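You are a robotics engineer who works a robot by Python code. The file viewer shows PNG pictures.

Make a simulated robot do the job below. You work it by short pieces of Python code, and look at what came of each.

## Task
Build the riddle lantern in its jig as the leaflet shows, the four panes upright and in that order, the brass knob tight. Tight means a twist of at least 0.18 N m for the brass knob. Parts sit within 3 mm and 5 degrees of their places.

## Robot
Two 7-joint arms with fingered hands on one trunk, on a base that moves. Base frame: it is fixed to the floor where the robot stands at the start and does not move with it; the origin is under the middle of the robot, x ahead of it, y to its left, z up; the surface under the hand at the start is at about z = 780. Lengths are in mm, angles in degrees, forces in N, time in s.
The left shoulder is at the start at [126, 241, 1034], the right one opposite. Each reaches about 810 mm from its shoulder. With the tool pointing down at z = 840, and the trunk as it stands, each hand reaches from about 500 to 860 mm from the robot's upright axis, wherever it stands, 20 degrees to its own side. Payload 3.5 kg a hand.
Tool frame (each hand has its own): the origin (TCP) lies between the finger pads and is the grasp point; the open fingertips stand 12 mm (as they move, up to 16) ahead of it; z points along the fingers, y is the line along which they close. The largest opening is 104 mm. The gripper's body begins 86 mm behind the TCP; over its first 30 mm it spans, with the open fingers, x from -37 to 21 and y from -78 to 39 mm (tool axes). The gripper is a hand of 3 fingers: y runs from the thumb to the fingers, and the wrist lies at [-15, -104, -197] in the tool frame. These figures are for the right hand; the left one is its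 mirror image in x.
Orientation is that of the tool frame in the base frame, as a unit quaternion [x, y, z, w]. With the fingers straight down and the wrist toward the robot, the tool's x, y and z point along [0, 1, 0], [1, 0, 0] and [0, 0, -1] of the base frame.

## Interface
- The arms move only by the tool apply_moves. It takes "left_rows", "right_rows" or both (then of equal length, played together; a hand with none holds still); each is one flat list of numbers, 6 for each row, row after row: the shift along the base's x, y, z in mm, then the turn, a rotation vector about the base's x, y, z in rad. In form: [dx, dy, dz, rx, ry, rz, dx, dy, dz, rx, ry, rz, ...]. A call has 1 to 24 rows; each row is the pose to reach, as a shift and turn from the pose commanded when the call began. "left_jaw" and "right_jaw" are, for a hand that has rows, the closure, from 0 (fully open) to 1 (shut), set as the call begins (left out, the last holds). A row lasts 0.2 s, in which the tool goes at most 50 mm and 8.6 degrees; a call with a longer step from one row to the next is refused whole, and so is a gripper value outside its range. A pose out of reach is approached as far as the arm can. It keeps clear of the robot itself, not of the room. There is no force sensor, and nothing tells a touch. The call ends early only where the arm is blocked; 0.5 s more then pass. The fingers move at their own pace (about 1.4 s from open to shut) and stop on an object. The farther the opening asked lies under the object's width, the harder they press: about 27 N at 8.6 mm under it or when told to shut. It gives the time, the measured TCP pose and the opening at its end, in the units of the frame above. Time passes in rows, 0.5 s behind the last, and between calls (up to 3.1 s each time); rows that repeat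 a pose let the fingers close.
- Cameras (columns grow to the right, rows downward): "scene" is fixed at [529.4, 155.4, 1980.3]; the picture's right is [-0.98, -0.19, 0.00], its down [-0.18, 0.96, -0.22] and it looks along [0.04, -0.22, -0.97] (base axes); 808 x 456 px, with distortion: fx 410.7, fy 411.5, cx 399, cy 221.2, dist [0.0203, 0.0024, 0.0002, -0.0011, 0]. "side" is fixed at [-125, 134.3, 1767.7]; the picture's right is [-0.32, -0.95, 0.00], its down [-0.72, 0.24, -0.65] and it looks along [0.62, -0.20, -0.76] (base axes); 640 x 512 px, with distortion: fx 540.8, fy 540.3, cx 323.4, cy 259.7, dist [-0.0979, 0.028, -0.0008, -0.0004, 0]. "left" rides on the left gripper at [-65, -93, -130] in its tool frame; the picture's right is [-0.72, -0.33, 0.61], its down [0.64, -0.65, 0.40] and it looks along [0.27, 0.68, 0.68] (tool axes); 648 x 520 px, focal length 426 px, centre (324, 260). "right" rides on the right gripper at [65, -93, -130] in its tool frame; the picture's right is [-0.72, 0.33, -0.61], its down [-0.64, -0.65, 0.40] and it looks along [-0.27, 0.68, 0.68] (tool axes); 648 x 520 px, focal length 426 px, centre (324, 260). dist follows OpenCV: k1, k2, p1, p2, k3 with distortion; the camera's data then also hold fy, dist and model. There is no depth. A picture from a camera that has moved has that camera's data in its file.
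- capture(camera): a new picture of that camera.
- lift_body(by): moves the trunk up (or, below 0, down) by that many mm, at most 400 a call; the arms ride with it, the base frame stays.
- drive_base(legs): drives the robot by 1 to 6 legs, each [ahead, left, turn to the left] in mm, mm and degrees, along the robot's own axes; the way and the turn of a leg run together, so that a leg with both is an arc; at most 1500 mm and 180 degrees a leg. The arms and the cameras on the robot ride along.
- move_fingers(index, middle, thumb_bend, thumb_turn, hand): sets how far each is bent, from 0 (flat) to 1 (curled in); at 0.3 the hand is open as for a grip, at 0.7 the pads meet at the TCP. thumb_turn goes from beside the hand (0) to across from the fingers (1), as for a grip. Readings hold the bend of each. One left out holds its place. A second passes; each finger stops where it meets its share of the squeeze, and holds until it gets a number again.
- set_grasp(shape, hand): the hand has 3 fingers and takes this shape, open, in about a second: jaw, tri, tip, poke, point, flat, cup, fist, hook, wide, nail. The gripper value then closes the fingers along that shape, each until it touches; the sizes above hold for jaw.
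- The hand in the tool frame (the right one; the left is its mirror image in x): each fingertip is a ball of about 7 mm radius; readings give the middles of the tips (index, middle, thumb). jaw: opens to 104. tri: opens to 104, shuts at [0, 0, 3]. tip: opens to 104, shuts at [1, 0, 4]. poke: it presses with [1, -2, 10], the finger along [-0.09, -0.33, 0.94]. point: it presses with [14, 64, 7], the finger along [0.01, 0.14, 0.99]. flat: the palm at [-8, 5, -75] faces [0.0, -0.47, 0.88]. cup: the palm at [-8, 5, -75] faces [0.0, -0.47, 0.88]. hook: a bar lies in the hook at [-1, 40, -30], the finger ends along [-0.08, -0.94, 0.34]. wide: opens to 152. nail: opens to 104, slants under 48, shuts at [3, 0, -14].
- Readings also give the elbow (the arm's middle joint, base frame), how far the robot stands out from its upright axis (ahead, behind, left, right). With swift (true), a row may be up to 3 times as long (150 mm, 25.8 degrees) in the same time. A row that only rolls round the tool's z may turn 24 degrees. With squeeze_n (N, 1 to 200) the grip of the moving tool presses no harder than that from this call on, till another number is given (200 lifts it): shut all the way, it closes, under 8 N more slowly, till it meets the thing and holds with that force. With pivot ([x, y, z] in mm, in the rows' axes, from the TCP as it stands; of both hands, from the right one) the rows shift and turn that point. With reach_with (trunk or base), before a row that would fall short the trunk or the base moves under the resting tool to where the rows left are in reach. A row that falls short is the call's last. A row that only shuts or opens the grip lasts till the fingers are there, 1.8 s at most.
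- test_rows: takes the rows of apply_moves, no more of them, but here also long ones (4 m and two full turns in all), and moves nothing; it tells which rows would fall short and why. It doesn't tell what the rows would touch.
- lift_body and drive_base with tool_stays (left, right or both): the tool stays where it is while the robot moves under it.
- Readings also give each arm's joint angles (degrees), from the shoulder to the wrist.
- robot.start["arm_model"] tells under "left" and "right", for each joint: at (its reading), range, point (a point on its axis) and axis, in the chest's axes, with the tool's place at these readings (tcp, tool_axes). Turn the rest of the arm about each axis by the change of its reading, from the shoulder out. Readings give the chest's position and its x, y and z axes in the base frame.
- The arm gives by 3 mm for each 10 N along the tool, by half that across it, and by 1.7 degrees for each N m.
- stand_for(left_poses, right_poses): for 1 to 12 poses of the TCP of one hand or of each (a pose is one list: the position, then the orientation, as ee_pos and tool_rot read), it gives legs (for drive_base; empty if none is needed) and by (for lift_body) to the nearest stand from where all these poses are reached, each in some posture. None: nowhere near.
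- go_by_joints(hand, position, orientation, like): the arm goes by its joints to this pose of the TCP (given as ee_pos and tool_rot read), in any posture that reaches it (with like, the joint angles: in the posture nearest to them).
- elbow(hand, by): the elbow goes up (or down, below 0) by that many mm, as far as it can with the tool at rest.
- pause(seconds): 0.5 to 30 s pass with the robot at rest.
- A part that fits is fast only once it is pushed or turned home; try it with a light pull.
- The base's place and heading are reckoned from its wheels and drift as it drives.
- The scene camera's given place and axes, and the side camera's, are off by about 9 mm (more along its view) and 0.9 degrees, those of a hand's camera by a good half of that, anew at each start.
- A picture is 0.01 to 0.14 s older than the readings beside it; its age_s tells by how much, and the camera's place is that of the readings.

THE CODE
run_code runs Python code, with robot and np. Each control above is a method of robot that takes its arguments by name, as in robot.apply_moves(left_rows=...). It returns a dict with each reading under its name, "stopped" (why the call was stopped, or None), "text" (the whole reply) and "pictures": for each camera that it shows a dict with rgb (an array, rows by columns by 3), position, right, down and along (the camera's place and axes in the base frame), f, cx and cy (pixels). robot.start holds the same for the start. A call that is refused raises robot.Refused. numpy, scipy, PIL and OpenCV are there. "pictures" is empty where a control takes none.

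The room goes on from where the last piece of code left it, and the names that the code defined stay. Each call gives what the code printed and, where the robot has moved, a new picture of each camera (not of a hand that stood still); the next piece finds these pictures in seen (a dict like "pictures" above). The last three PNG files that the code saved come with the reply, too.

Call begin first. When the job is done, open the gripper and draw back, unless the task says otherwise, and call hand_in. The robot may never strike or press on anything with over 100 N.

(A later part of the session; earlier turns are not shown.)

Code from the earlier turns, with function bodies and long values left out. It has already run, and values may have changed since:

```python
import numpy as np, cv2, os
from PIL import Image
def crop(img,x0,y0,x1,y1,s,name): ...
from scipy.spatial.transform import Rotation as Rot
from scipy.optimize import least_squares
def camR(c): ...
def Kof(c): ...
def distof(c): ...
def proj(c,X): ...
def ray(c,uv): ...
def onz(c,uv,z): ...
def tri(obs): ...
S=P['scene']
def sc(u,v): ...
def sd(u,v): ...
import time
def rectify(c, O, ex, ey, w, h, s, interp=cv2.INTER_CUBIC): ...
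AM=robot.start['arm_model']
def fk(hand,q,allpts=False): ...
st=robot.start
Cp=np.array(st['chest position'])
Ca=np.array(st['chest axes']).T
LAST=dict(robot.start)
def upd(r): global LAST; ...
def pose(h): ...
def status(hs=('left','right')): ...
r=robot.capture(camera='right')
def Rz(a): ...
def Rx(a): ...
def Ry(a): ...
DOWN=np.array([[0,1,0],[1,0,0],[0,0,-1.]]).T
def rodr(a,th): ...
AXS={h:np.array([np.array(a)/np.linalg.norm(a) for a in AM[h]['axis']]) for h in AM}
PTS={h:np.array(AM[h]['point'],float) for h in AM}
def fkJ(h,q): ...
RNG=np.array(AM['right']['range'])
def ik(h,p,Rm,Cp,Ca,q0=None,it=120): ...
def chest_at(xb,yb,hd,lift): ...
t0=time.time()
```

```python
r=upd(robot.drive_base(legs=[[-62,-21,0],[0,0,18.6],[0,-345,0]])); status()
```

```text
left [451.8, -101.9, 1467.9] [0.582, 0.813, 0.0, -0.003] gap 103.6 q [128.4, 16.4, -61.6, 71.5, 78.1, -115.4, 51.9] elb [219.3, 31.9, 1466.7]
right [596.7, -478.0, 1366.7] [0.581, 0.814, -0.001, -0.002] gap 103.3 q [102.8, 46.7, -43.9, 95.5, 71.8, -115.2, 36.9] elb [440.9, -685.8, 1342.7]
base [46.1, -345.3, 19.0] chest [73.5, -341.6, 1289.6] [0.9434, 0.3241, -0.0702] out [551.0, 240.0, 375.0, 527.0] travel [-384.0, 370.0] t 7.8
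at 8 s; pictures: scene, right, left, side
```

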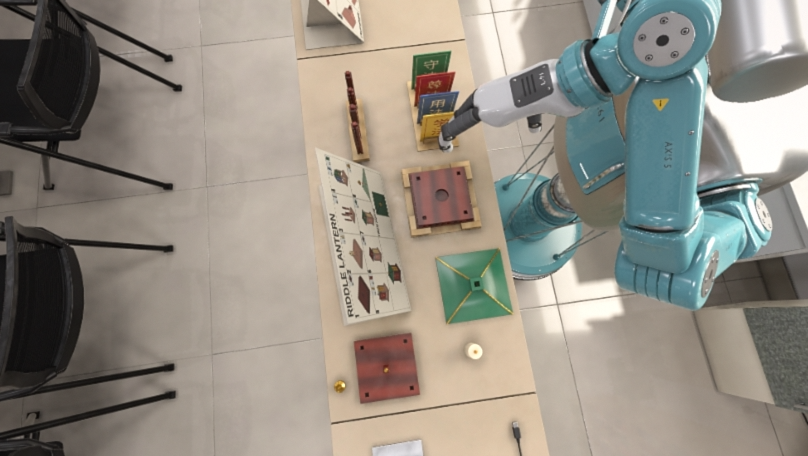

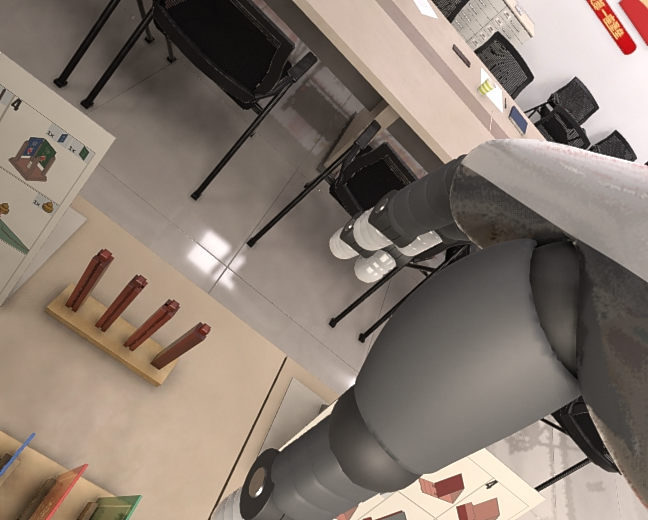

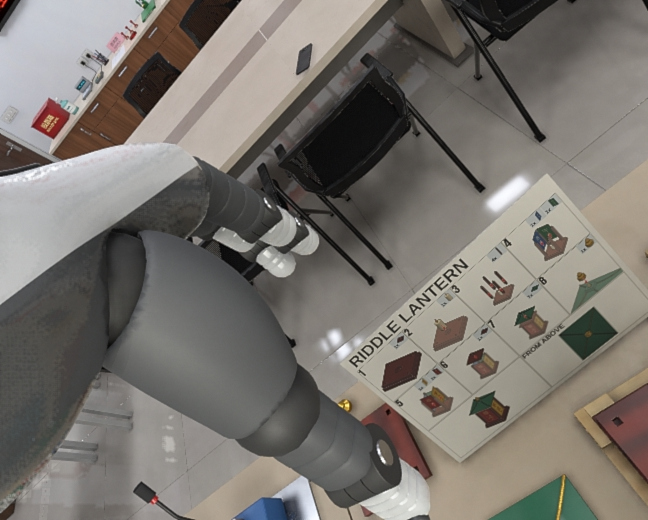

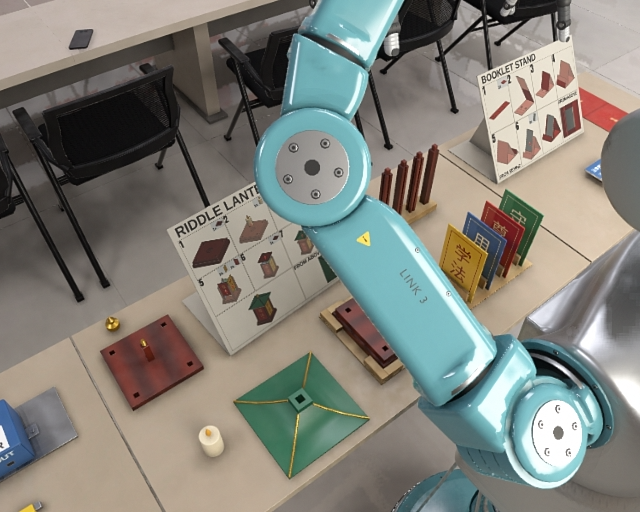

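```python
import pickle
W2T=Rz(-18.6); T0=np.zeros(3)
def tpose(h):
    p,Rm=pose(h); return W2T@p+T0,W2T@Rm
def tcam(c):
    d=dict(c)
    d['position']=W2T@np.array(c['position'])+T0
    for k in ['right','down','along']: d[k]=W2T@np.array(c[k])
    return d
def tchest():
    return W2T@np.array(LAST['chest position'])+T0,W2T@np.array(LAST['chest axes']).T
VIEWS=[]
def snap(name):
    r=robot.capture(camera=name); c=tcam(r['pictures'][name]); c['name']=name;c['id']=len(VIEWS)
    c['tcp']={h:tpose(h) for h in ['left','right']}; c['q']={h:list(LAST[h+'_joint angles']) for h in ['left','right']}; c['chest']=tchest()
    c['tips']={h:np.array(LAST[h+'_fingertips']) for h in ['left','right']}
    VIEWS.append(c); return c
def mkrows(dp,rv,step=35,astep=6.5,n=None,ease=True):
    # dp, rv in table frame
    N=max(1,int(np.ceil(np.linalg.norm(dp)/step)),int(np.ceil(np.degrees(np.linalg.norm(rv))/astep))) if n is None else n
    return [(dp*(i+1)/N,rv*(i+1)/N) for i in range(N)]
def send(rowsd,**kw):
    # rowsd: hand -> list of (dp,rv) from the commanded pose, table frame; split into calls of 24
    N=max(len(v) for v in rowsd.values())
    rowsd={h:list(v)+[v[-1]]*(N-len(v)) for h,v in rowsd.items()}
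    i=0;r=None
    while i<N:
        a={}
        for h,v in rowsd.items():
            p0,r0=(v[i-1] if i else (np.zeros(3),np.zeros(3)))
            fl=[]
            for dp,rv in v[i:i+24]:
                rr=(Rot.from_rotvec(rv)*Rot.from_rotvec(r0).inv()).as_rotvec()
                fl+=list(W2T.T@(dp-p0))+list(W2T.T@rr)
            a[h+'_rows']=[float(x) for x in fl]
        r=upd(robot.apply_moves(**a,**kw))
        if r.get('stopped'): break
        i+=24
    return r
def delta(h,p,Rm):
    p0,R0_=tpose(h)
    if p is None:p=p0
    if Rm is None:Rm=R0_
    return np.array(p,float)-p0,Rot.from_matrix(Rm@R0_.T).as_rotvec()
def go(h,p,Rm=None,step=35,astep=6.5,hold=1,**kw):
    dp,rv=delta(h,p,Rm); rows=mkrows(dp,rv,step,astep); rows+= [rows[-1]]*hold
    r=send({h:rows},**kw)
    dp,rv=delta(h,p,Rm)
    if np.linalg.norm(dp)>2.5 or np.linalg.norm(rv)>0.02: print('  residual',h,dp,np.degrees(rv))
    return r
def rel(h,dp=(0,0,0),rdeg=(0,0,0),step=20,astep=5,hold=0,**kw):
    rows=mkrows(np.array(dp,float),np.radians(np.array(rdeg,float)),step,astep); rows+=[rows[-1]]*hold
    return send({h:rows},**kw)
def test(h,p,Rm):
    dp,rv=delta(h,p,Rm); N=max(1,min(24,len(mkrows(dp,rv)))); rows=mkrows(dp,rv,n=N)
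    fl=[float(x) for a,b in rows for x in list(W2T.T@a)+list(W2T.T@b)]
    return robot.test_rows(**{h+'_rows':fl})['text']
def st(hs=('left','right')):
    for h in hs:
        p,Rm=tpose(h); e=Rot.from_matrix(Rm@DOWN.T).as_euler('xyz',degrees=True)
        print(h,'T',p,'rpy',e,'gap',LAST[h+'_finger_gap'],'q',LAST[h+'_joint angles'],'elb',W2T@np.array(LAST[h+'_elbow'])+T0)
CAMP={'right':np.array([65,-93,-130.]),'left':np.array([-65,-93,-130.])}
CAMR={'right':np.array([[-0.72,0.33,-0.61],[-0.64,-0.65,0.40],[-0.27,0.68,0.68]]),'left':np.array([[-0.72,-0.33,0.61],[0.64,-0.65,0.40],[0.27,0.68,0.68]])}
def viewpose(h,X,d,Rm,px=None):
    if px is None: px=(170,280) if h=='right' else (478,280)
    v=np.array([(px[0]-324)/425.8,(px[1]-260)/425.8,1]);v/=np.linalg.norm(v)
    return np.array(X,float)-Rm@(CAMP[h]+d*(CAMR[h].T@v))
st(); print(tchest())
J0=np.array([379,-349,790.])
pr=viewpose('right',J0,400,DOWN); pl=viewpose('left',J0,400,DOWN); print(pr,pl)
print(test('left',[380,-80,1150],DOWN)); print(test('right',pr,DOWN))
```

```text
left T [ 395.7  -240.68 1467.9 ] rpy [0.28 0.2  0.21] gap 103.6 q [128.4, 16.4, -61.6, 71.5, 78.1, -115.4, 51.9] elb [ 218.02  -39.71 1466.7 ]
right T [ 413.07 -643.36 1366.7 ] rpy [0.12 0.23 0.36] gap 103.3 q [102.8, 46.7, -43.9, 95.5, 71.8, -115.2, 36.9] elb [ 199.13 -790.61 1342.7 ]
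(array([ -39.3, -347.2, 1289.6]), array([[ 1.  , -0.01,  0.07],
       [ 0.01,  1.  , -0.  ],
       [-0.07,  0.  ,  1.  ]]))
[ 272.79 -399.1  1005.5 ] [ 272.79 -298.9  1005.5 ]
every row is in reach
left fingertips at the last pose, as now bent (base frame): [[442.0, 61.0, 1147.0], [437.0, 78.0, 1146.0], [329.0, 29.0, 1148.0]]
every row is in reach
right fingertips at the last pose, as now bent (base frame): [[438.0, -265.0, 1002.0], [444.0, -280.0, 1001.0], [329.0, -308.0, 1003.0]]
at 8 s; pictures: scene, side
```

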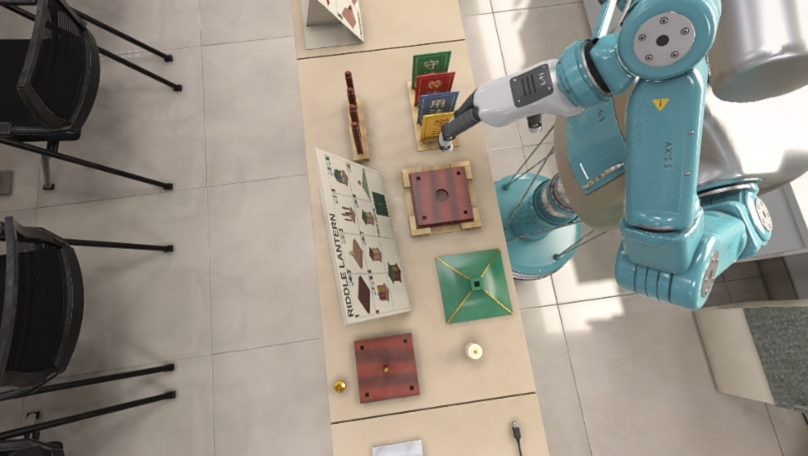

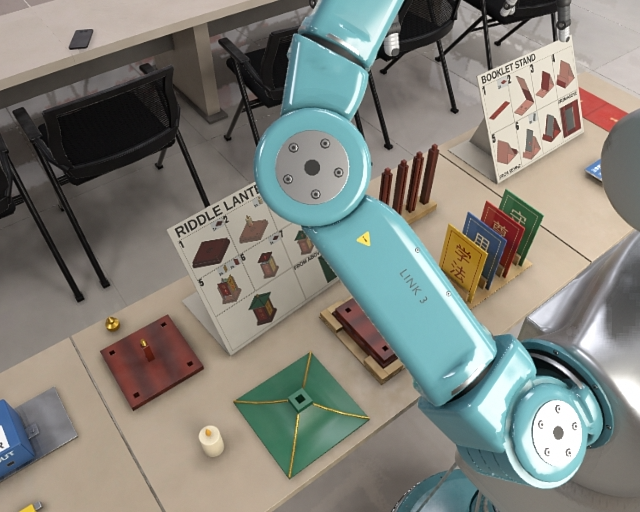

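```python
go('left',[380,-60,1150],DOWN)
go('right',[300,-420,1020],DOWN)
st()
c=snap('right')
def camrel(c):
    p,Rm=c['tcp'][c['name']]; return Rm.T@(c['position']-p), camR(c)@Rm
print(camrel(c)); print(camrel(snap('left')))
```

```text
left T [ 380.83  -58.21 1151.7 ] rpy [-0.04  0.25  0.36] gap 103.6 q [100.3, 70.7, -84.0, 127.5, 67.9, -78.2, 58.6] elb [ 105.11  175.01 1307.4 ]
right T [ 299.68 -419.39 1019.3 ] rpy [-0.07  0.09 -0.21] gap 103.7 q [75.5, 30.0, -89.7, 136.2, 35.8, -103.7, 99.6] elb [ 246.57 -709.82 1197.3 ]
(array([  63.59,  -93.36, -130.52]), array([[-0.72,  0.33, -0.61],
       [-0.64, -0.65,  0.4 ],
       [-0.27,  0.68,  0.68]]))
(array([ -64.81,  -94.4 , -129.04]), array([[-0.72, -0.33,  0.61],
       [ 0.64, -0.65,  0.41],
       [ 0.27,  0.68,  0.68]]))
at 14 s; pictures: scene, right, left, side
```

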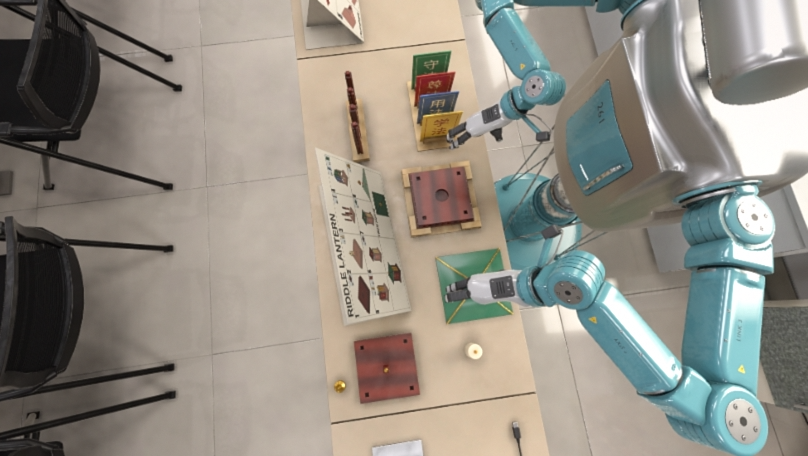

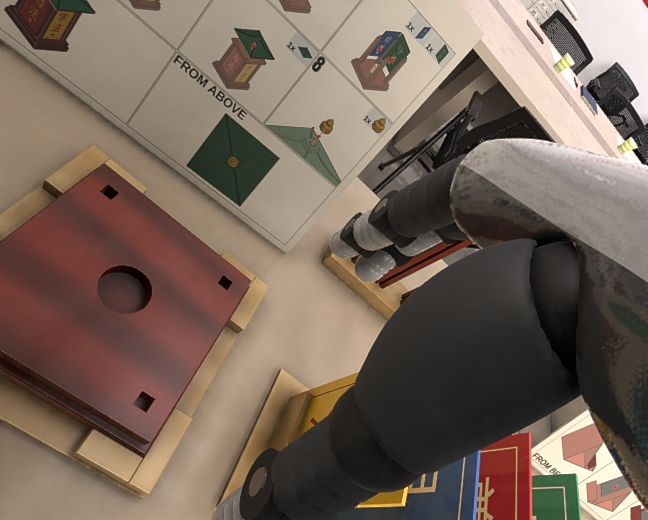

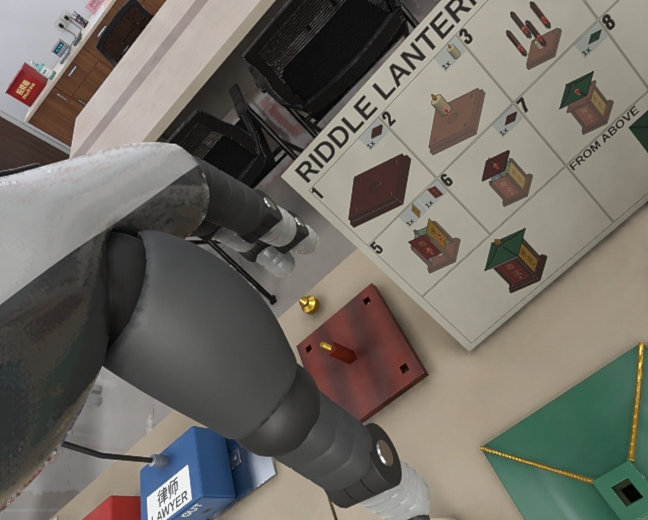

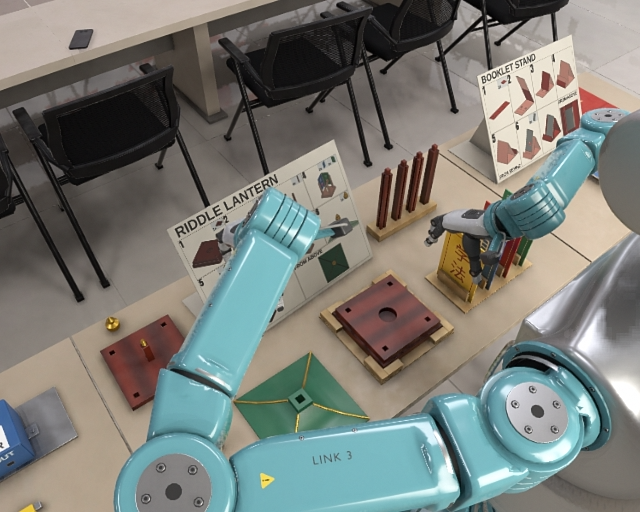

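```python
def handsph(h,fingers=True):
    s=[(-5,-30,-110,42),(-10,-70,-155,45),(-15,-104,-197,60),(65,-93,-130,32),(0,25,-80,28),(0,-45,-80,25)]
    if fingers: s+=[(-3,60,3,18),(0,-60,3,12),(-3,62,-35,22),(0,-60,-35,16)]
    s=np.array(s,float)
    if h=='left': s[:,0]*=-1
    return s
OBS={'table':((200,-1500,0),(800,900,760)),'jig':((280,-450,750),(480,-250,795)),'panes':((295,-770,750),(420,-510,935)),'posts':((580,-720,750),(625,-500,965)),'roof':((230,-175,750),(430,25,800)),'candle':((340,80,750),(385,125,830)),'top':((520,30,750),(690,195,840)),'booklet':((560,-1150,750),(780,-830,1000))}
def sdbox(P_,lo,hi):
    d=np.maximum(np.array(lo)-P_,P_-np.array(hi)); return np.linalg.norm(np.maximum(d,0),axis=1)+np.minimum(d.max(1),0)
LEAFA=np.array([520,755.]);LEAFB=np.array([680,1025.])
def sdleaf(P_):
    q=P_[:,[0,2]];ab=LEAFB-LEAFA;t=np.clip((q-LEAFA)@ab/(ab@ab),0,1);d=np.linalg.norm(q-LEAFA-t[:,None]*ab,axis=1)
    dv=np.maximum(0,np.maximum(-468-P_[:,1],P_[:,1]+15));return np.hypot(d,dv)
def clear(h,p,Rm,fingers=True,skip=()):
    s=handsph(h,fingers);P_=np.array(p)+s[:,:3]@Rm.T
    o={k:(sdbox(P_,*v)-s[:,3]).min() for k,v in OBS.items() if k not in skip}
    o['leaf']=(sdleaf(P_)-s[:,3]).min()
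    oh='left' if h=='right' else 'right';po,Ro=tpose(oh);so=handsph(oh);Q=po+so[:,:3]@Ro.T
    o['other']=(np.linalg.norm(P_[:,None]-Q[None],axis=2)-s[:,3,None]-so[None,:,3]).min()
    k=min(o,key=o.get);return round(o[k],1),k
def pathclear(h,p,Rm,**kw):
    p0,R0_=tpose(h);dp,rv=delta(h,p,Rm)
    return min(clear(h,p0+dp*t,Rot.from_rotvec(rv*t).as_matrix()@R0_,**kw) for t in np.linspace(0,1,15))
def safego(h,p,Rm,margin=20,skip=(),fingers=True,**kw):
    cl=pathclear(h,p,Rm,skip=skip,fingers=fingers)
    if cl[0]<margin: print('too close',cl,np.array(p)); return False
    t=test(h,p,Rm)
    if not t.startswith('every row'): print('unreachable',np.array(p),t[:300]); return False
    go(h,p,Rm,**kw); return True
CALR=[]
specs=[(0,0,0,380,(190,260)),(0,0,15,330,(160,260)),(25,0,10,400,(200,150)),(50,0,0,350,(170,260)),(80,0,0,380,(170,300)),(60,15,15,330,(150,240)),(30,-15,20,400,(300,120)),(10,15,25,380,(130,370)),(-20,0,10,400,(180,260)),(20,0,-20,380,(180,260)),(30,0,0,320,(170,270))]
for yaw,rx,ry,d,px in specs:
    Rm=Rz(yaw)@Rx(rx)@Ry(ry)@DOWN; p=viewpose('right',J0,d,Rm,px)
    if safego('right',p,Rm,hold=3):
        CALR.append(snap('right')); print(yaw,p,camrel(CALR[-1])[0])
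def sheet(cs,name,cols=4,s=0.6):
    ims=[cv2.resize(c['rgb'] if isinstance(c,dict) else c,None,fx=s,fy=s,interpolation=cv2.INTER_AREA if s<1 else cv2.INTER_CUBIC) for c in cs]
    while len(ims)%cols: ims.append(np.zeros_like(ims[0]))
    Image.fromarray(np.vstack([np.hstack(ims[i:i+cols]) for i in range(0,len(ims),cols)])).save(name)
sheet(CALR,'a.png',4,0.5); st()
```

```text
0 [ 263.16 -398.26  976.07] [  64.63  -93.18 -129.04]
0 [ 343.65 -416.25  956.58] [  64.61  -92.94 -131.23]
too close (np.float64(13.7), 'panes') [ 279.68 -510.22  971.39]
too close (np.float64(7.1), 'panes') [ 367.54 -458.87  956.43]
  residual right [-2.61 -0.34 -0.44] [ 0.14  0.08 -0.12]
80 [ 403.84 -439.52  993.96] [  66.75  -93.4  -131.62]
too close (np.float64(7.5), 'panes') [ 463.24 -445.68  927.53]
unreachable [ 217.7  -456.55  966.68] right hand would fall short: row 9 (row 9: the arm would meet the robot's body; short by 9.0 mm and 3.0 degrees; the last pose is in reach with the trunk moved by 50.0 mm; with reach_with the robot looks for a place from which the rows are in reach)
right fingertips at the last pose, as now bent (ba
10 [ 462.55 -419.92  993.2 ] [  64.69  -94.94 -130.36]
-20 [ 280.54 -371.65 1013.96] [  65.91  -94.5  -131.08]
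unreachable [ 238.66 -459.1   929.47] right hand would fall short: row 5, 6, 7, 8 (row 5: the arm would meet the robot's body; short by 15.0 mm and 6.0 degrees; another posture of the arm reaches the last pose; with reach_with the robot looks for a place from which the rows are in reach)
right fingertips at the last pose, as now bent (b
30 [ 346.24 -434.41  933.78] [  65.51  -93.9  -129.47]
left T [ 380.83  -57.89 1151.5 ] rpy [-0.04  0.25  0.36] gap 103.6 q [100.3, 70.7, -84.0, 127.5, 67.8, -78.2, 58.6] elb [ 105.55  173.5  1301.9 ]
right T [ 346.92 -434.23  934.4 ] rpy [-0.09 -0.4  29.56] gap 103.7 q [92.5, 36.6, -122.4, 122.1, 26.8, -51.9, 85.4] elb [ 239.05 -742.53 1264.6 ]
at 27 s; pictures: scene, right, side, a.png
```

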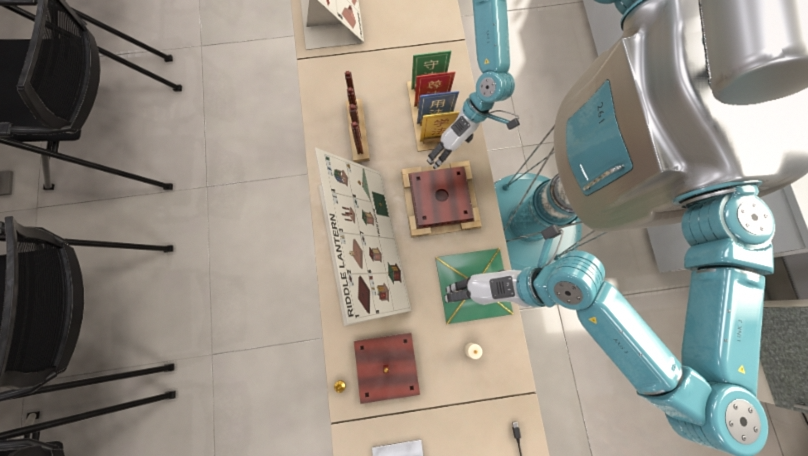

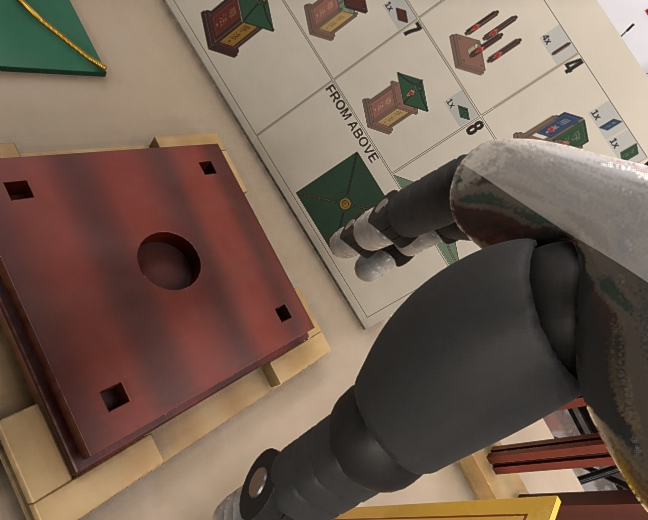

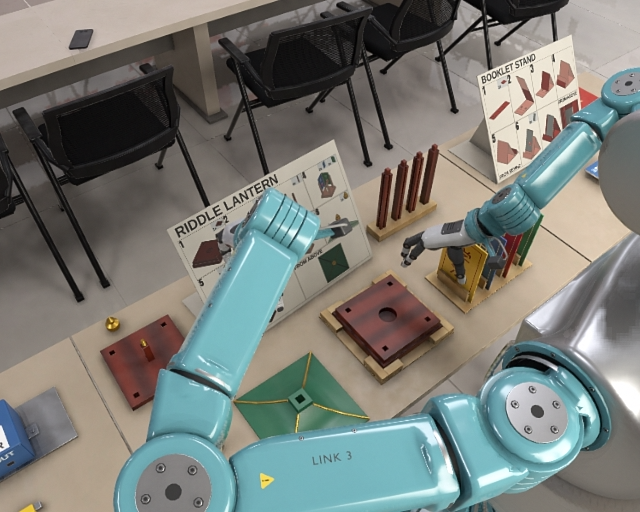

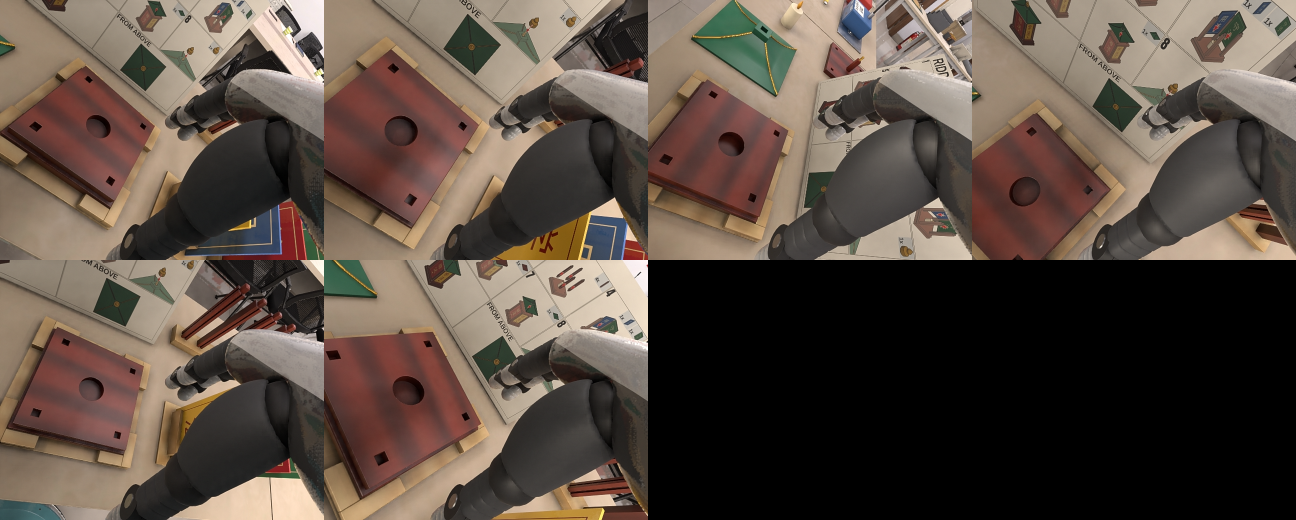

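```python
go('right',[340,-430,1010],Rz(30)@DOWN)
for yaw,rx,ry,d,px in [(50,0,10,420,(170,260)),(70,15,15,440,(150,200)),(30,-10,25,450,(260,130)),(-25,10,20,360,(170,260))]:
    Rm=Rz(yaw)@Rx(rx)@Ry(ry)@DOWN; p=viewpose('right',J0,d,Rm,px)
    if safego('right',p,Rm,hold=3):
        CALR.append(snap('right')); print(yaw,p)
safego('right',[400,-640,1100],DOWN)
CALL=[]
for yaw,rx,ry,d,px in [(-25,0,10,400,(200,170)),(-50,0,0,350,(170,260)),(-80,0,0,380,(170,300)),(-60,-15,15,330,(150,240)),(-30,10,25,430,(270,130)),(-10,-15,25,380,(150,330)),(20,0,10,400,(180,260)),(0,0,15,340,(160,260)),(-30,0,0,320,(170,270))]:
    Rm=Rz(yaw)@Rx(rx)@Ry(ry)@DOWN; p=viewpose('left',J0,d,Rm,(648-px[0],px[1]))
    if safego('left',p,Rm,hold=3):
        CALL.append(snap('left')); print(yaw,p,camrel(CALL[-1])[0])
sheet(CALR[6:]+CALL,'a.png',5,0.4); st()
```

```text
residual right [ 3.13  1.17 -0.2 ] [ 0.27 -0.22 -0.07]
  residual right [-0.83 -2.35  0.68] [-0.06  0.05 -0.11]
50 [ 369.78 -455.21 1034.58]
70 [ 508.02 -503.41 1009.9 ]
30 [ 246.52 -466.98 1042.98]
-25 [ 310.58 -422.03  973.73]
-25 [ 284.43 -202.06  979.52] [ -65.13  -92.79 -131.15]
-50 [ 367.54 -239.13  956.43] [ -65.9   -93.63 -130.41]
-80 [ 403.84 -258.48  993.96] [ -66.19  -94.72 -130.1 ]
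-60 [ 463.24 -252.32  927.53] [ -66.17  -94.43 -128.29]
  residual left [ 2.46  3.11 -0.63] [0.07 0.17 0.34]
-30 [ 247.32 -235.87 1021.37] [ -65.63  -94.68 -130.  ]
  residual left [-1.57 -2.72  1.24] [ 0.02 -0.28 -0.17]
-10 [ 431.98 -264.16  993.84] [ -64.76  -94.62 -129.13]
20 [ 280.54 -326.35 1013.96] [ -64.22  -93.33 -130.22]
0 [ 340.87 -281.68  966.16] [ -64.55  -95.57 -129.62]
-30 [ 346.24 -263.59  933.78] [ -66.92  -96.38 -129.49]
left T [ 346.55 -263.82  934.  ] rpy [ -0.1    0.23 -29.96] gap 103.6 q [96.7, 30.9, -127.8, 120.2, 27.0, -49.1, 91.2] elb [ 248.24   33.47 1288.4 ]
right T [ 400.4  -639.62 1099.3 ] rpy [-0.25 -0.04  0.04] gap 103.7 q [124.7, 68.3, -124.9, 124.5, 61.9, -59.4, 64.9] elb [ 104.89 -856.49 1344.8 ]
at 57 s; pictures: scene, right, left, side, a.png
```

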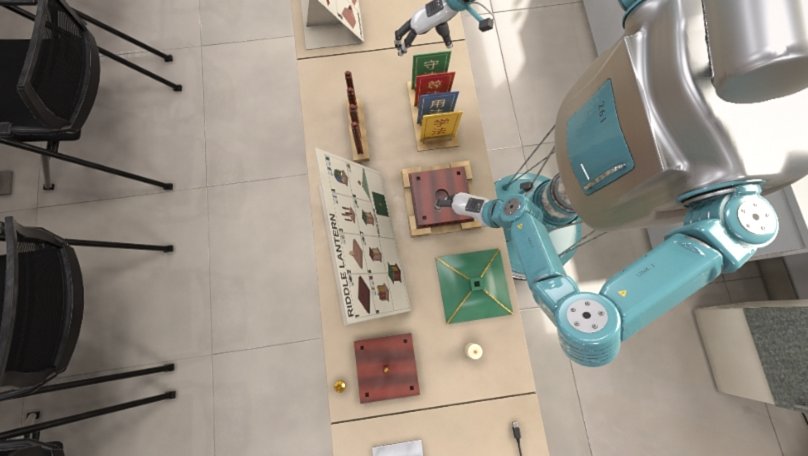

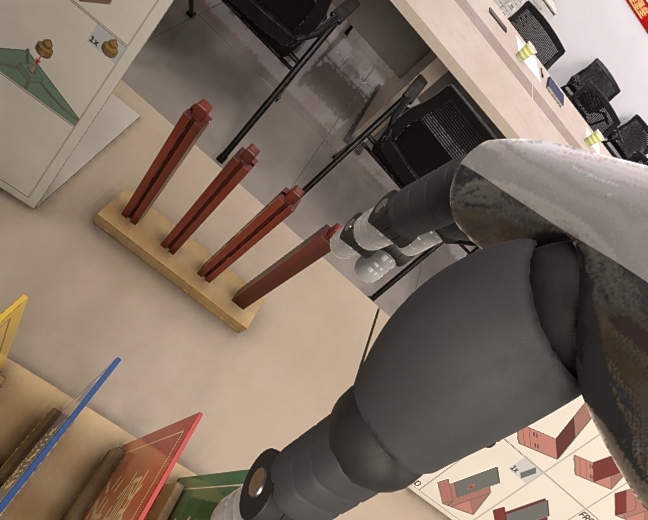

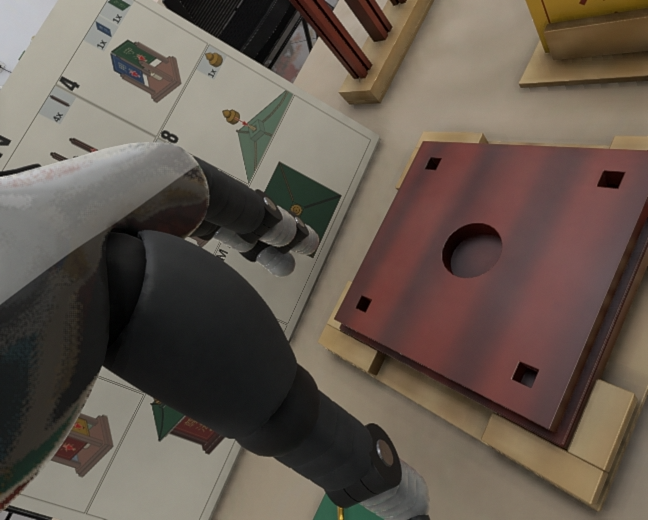

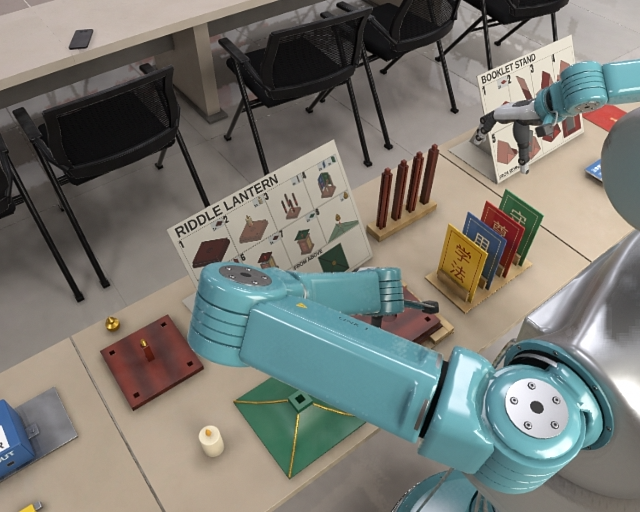

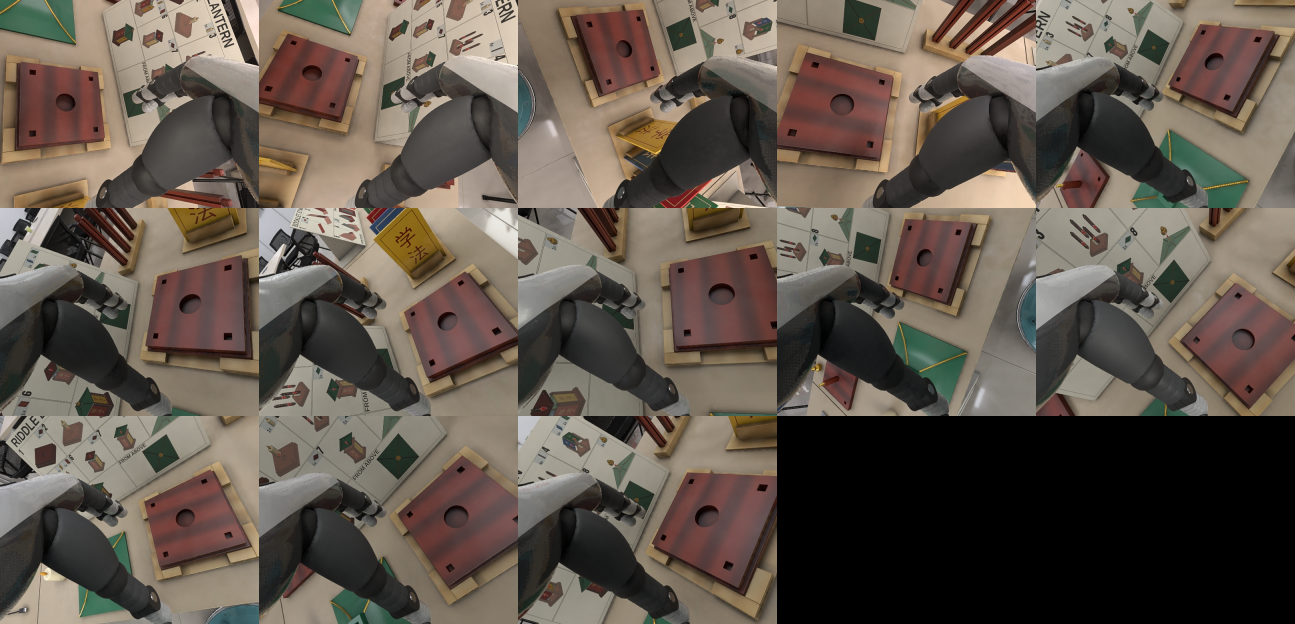

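```python
a=CALR[5];b=CALL[-1]
H0=np.array([tri([(a,x),(b,y)])[0] for x,y in [((19,190),(525,375)),((207,168),(364,304)),((283,313),(433,163)),((115,397),(611,179))]])
print(H0)
from scipy import ndimage as ndi
def findhole(c,X,z=None,rad=22):
    # rectified dark-square search round X (on plane z); returns pixel of centre
    s=3;O=np.array(X)+np.array([rad,rad,0])
    uv=proj(c,X)[0]
    if not(12<uv[0]<636 and 12<uv[1]<508): return None
    im=rectify(c,O,[0,-1,0],[-1,0,0],2*rad,2*rad,s).astype(float)
    g=im[...,0];valid=im.sum(2)>0
    k=int(10*s);m=ndi.uniform_filter(np.where(valid,g,200),k); iy,ix=np.unravel_index(np.argmin(m),m.shape)
    return proj(c,O+np.array([-iy/s,-ix/s,0]))[0]
OBSH=[]
for c in CALR+CALL:
    for j in range(4):
        uv=findhole(c,H0[j])
        if uv is not None: OBSH.append((c,j,uv))
def corr(c,x):
    # x: 3 shift (camera axes), 3 rotation (rad, camera axes)
    Rc=camR(c);d=dict(c);d['position']=c['position']+Rc.T@x[:3];Rn=Rot.from_rotvec(x[3:6]).as_matrix()@Rc
    d['right'],d['down'],d['along']=Rn;return d
def holes(b):
    s=b[4]/2;return np.array([b[:3]+Rz(b[3])@np.array([a*s,d*s,0]) for a,d in [(-1,1),(1,1),(1,-1),(-1,-1)]])
def res(x):
    Hh=holes(x[12:17]);o=[]
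    for c,j,uv in OBSH:
        o+=list(proj(corr(c,x[:6] if c['name']=='right' else x[6:12]),Hh[j])[0]-uv)
    return np.array(o)
x0=np.r_[np.zeros(12),H0.mean(0),0,122]
s_=least_squares(res,x0,loss='soft_l1',x_scale=[1,1,1,.003,.003,.003]*2+[1,1,1,1,1]);X=s_.x
print(X[:3],np.degrees(X[3:6]),X[6:9],np.degrees(X[9:12]),X[12:]);rr=res(X).reshape(-1,2);print(np.sqrt((rr**2).mean()))
for c in CALR+CALL: print(c['id'],c['name'],np.array([r for r,o in zip(rr,OBSH) if o[0] is c]).ravel())
```

```text
[[ 305.23 -292.67  828.21]
 [ 422.58 -291.79  828.02]
 [ 428.35 -411.16  823.08]
 [ 308.12 -412.56  822.21]]
[ 0.18 -1.03 13.48] [ 0.07 -0.17  0.01] [-4.13  0.5   3.9 ] [ 0.2  -0.53  0.16] [ 373.98 -350.82  820.67    0.65  119.56]
0.9336321291743469
2 right [-0.02 -0.94 -0.19 -1.21  0.2  -0.85  0.3  -0.81]
3 right [-1.23 -0.18 -0.92 -0.15 -1.5  -0.6 ]
4 right [-0.93  1.16 -0.95  1.   -0.81  1.17 -0.59  1.8 ]
5 right [ 0.93 -0.41  0.77 -0.  ]
6 right [ 0.62  0.97  0.1   0.71 -0.08  0.79 -0.2   0.37]
7 right [-0.11 -0.23  0.13 -0.59  0.35 -0.21  1.03 -0.22]
8 right [-0.03  0.06 -0.29 -0.22 -0.18 -0.55  0.7  -0.31]
9 right [ 0.38 -0.67  0.52 -0.15  0.49 -0.22  0.24 -0.72]
10 right [ 0.23  0.03  0.23  0.21 -0.06  0.32 -0.16  0.06]
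11 right [ 0.2   0.64 -0.3   0.26  0.11  0.52 -0.02  0.52]
12 left [1.54 1.12 0.65 0.71 0.66 0.58 1.17 1.26]
13 left [2.77 1.74 1.33 0.87 0.85 1.   1.7  1.94]
14 left [-0.62 -0.78  0.09 -0.96 -0.57 -0.66 -0.75 -0.54]
15 left [ 0.98 -1.37  0.35 -1.87  0.13 -1.32]
16 left [-1.15  0.24 -1.54 -0.35 -1.32 -0.4  -0.86  0.44]
17 left [ 0.28 -0.3   0.25 -0.34 -0.21 -0.3 ]
18 left [1.03 0.97 0.18 0.43 0.75 0.56 1.22 0.92]
19 left [-0.23 -1.78 -0.79 -1.38 -0.67 -1.38]
20 left [-2.9   0.17 -2.44 -0.08 -2.71 -0.3  -2.92  0.63]
at 57 s; pictures: none, as the robot has not moved
```

```python
OBS.update({'table':((190,-1500,0),(800,900,785)),'jig':((275,-450,750),(475,-250,823)),'panes':((290,-770,750),(420,-505,962)),'posts':((570,-720,750),(620,-495,992)),'roof':((225,-180,750),(430,25,830)),'candle':((335,75,750),(385,125,855)),'top':((510,25,750),(690,195,870)),'booklet':((550,-1150,750),(780,-820,1030))})
LEAFA=np.array([510,780.]);LEAFB=np.array([665,1050.])
HE={'right':X[:6].copy(),'left':X[6:12].copy()}
def cc(c):
    if 'fit' in c: return c['fit']
    return corr(c,HE[c['name']]) if c['name'] in HE else c
def topview(c,ctr,half,s):
    return rectify(c,np.array(ctr)+[half,half,0],[0,-1,0],[-1,0,0],2*half,2*half,s)
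B=X[12:17].copy()
sheet([topview(cc(c),B[:3],100,3.2) for c in [CALR[5],CALR[7],CALL[-1],CALL[3]]],'a.png',2,1.0)
```

```text
at 57 s; pictures: a.png
```

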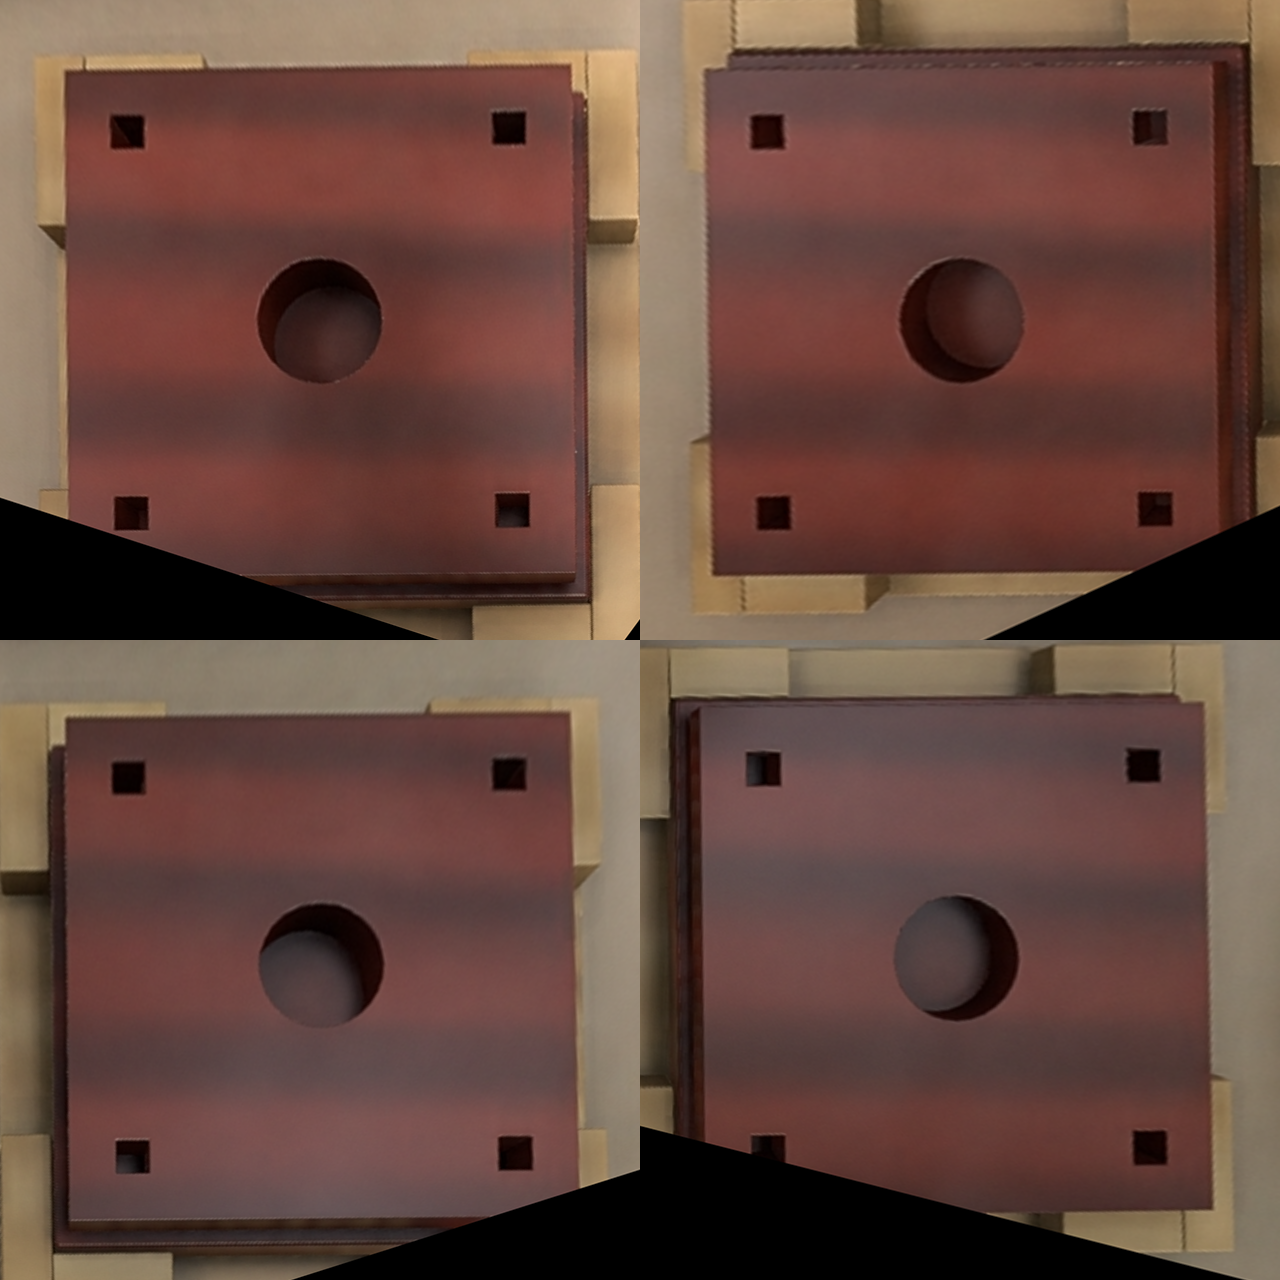

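```python
def pj(c,X):
    Xc=(np.atleast_2d(X)-c['position'])@np.array([c['right'],c['down'],c['along']]).T
    if 'dist' in c and np.any(c['dist']): return proj(c,X)
    return np.c_[c['f']*Xc[:,0]/Xc[:,2]+c['cx'],c['f']*Xc[:,1]/Xc[:,2]+c['cy']]
def segpts(a,b,n,trim=0.12):
    a=np.array(a,float);b=np.array(b,float);t=np.linspace(trim,1-trim,n)[:,None]
    return a+(b-a)*t,np.tile((b-a)/np.linalg.norm(b-a),(n,1))
def cat(L): return np.vstack([l[0] for l in L]),np.vstack([l[1] for l in L])
def sq(cx,cy,z,half,n,trim=0.15):
    C=[(cx-half,cy-half,z),(cx+half,cy-half,z),(cx+half,cy+half,z),(cx-half,cy+half,z)]
    return cat([segpts(C[i],C[(i+1)%4],n,trim) for i in range(4)])
def circ(cx,cy,z,r,n):
    a=np.arange(n)*2*np.pi/n;return np.c_[cx+r*np.cos(a),cy+r*np.sin(a),z+0*a],np.c_[-np.sin(a),np.cos(a),0*a]
def basemodel(pitch,side,hole,rec):
    s=pitch/2
    return cat([sq(a*s,b*s,0,hole/2,5,0.2) for a,b in [(-1,1),(1,1),(1,-1),(-1,-1)]]+[sq(0,0,0,side/2,20,0.03),circ(0,0,0,rec/2,24)])
def fimg(c):
    if '_f' not in c: c['_f']=cv2.GaussianBlur(c['rgb'].astype(np.float32),(0,0),0.6)
    return c['_f']
def edgesearch(c,cam,Xw,Tw,rng=3,thr=5,mask=None):
    uv=pj(cam,Xw);t=pj(cam,Xw+Tw*0.5)-uv;t/=np.linalg.norm(t,axis=1)[:,None]+1e-9;n=np.c_[-t[:,1],t[:,0]]
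    s=np.arange(-rng-1,rng+1.01,0.25);f=fimg(c);prof=0
    for k in (-1,0,1):
        q=uv[:,None]+s[None,:,None]*n[:,None]+k*t[:,None]
        prof=prof+cv2.remap(f,q[...,0].astype(np.float32),q[...,1].astype(np.float32),cv2.INTER_CUBIC,borderMode=cv2.BORDER_REPLICATE)/3
    g=np.linalg.norm(prof[:,4:]-prof[:,:-4],axis=2);sg=s[2:-2]
    w=np.exp(-0.5*(sg/(rng*1.2))**2);i=np.argmax(g*w,1);ar=np.arange(len(i))
    for _ in range(3):
        i=np.clip(i,1,len(sg)-2);i=i+np.argmax(np.c_[g[ar,i-1],g[ar,i],g[ar,i+1]],1)-1
    ok=(i>0)&(i<len(sg)-1);i=np.clip(i,1,len(sg)-2)
    a,b,d=g[ar,i-1],g[ar,i],g[ar,i+1];off=sg[i]+0.25*np.clip(0.5*(a-d)/(a-2*b+d-1e-9),-1,1)
    H,W=f.shape[:2];ok&=(b>thr)&(uv[:,0]>4)&(uv[:,0]<W-5)&(uv[:,1]>4)&(uv[:,1]<H-5)
    if mask is not None: ok&=~mask[np.clip(uv[:,1].astype(int),0,H-1),np.clip(uv[:,0].astype(int),0,W-1)]
    return uv+off[:,None]*n,n,ok
def polymask(poly,mirror=False):
    m=np.zeros((520,648),np.uint8);p=np.array(poly)
    if mirror:p=np.c_[647-p[:,0],p[:,1]]
    cv2.fillPoly(m,[p.astype(np.int32)],1);return m>0
OPENPOLY=[(322,235),(380,185),(460,150),(480,130),(648,150),(648,520),(590,430),(570,410),(420,490),(340,520),(200,520),(240,455),(330,405),(370,330),(400,295),(355,290)]
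MASK={'right':polymask(OPENPOLY),'left':polymask(OPENPOLY,True)}
def place(M,p,Rm): return M[0]@Rm.T+p,M[1]@Rm.T
# features on the static scene (leaflet mostly)
sift=cv2.SIFT_create(contrastThreshold=0.02)
LO=np.array([665,-15,1050.]);LX=np.array([0,-1,0.]);LY=np.array([-155,0,-270.]);LY/=np.linalg.norm(LY)
def leaffeat(c):
    cam=cc(c);im=rectify(cam,LO,LX,LY,460,320,1.6)
    m=rectify(dict(cam,rgb=(255*~MASK[c['name']]).astype(np.uint8)),LO,LX,LY,460,320,1.6)
    m=cv2.erode((m>250).astype(np.uint8),np.ones((15,15)))
    g=cv2.cvtColor(im,cv2.COLOR_RGB2GRAY);return g,m
LF=[leaffeat(c) for c in CALR+CALL]
sheet([np.dstack([g*m]*3) for g,m in LF],'a.png',5,0.35)
```

```text
at 57 s; pictures: a.png
```

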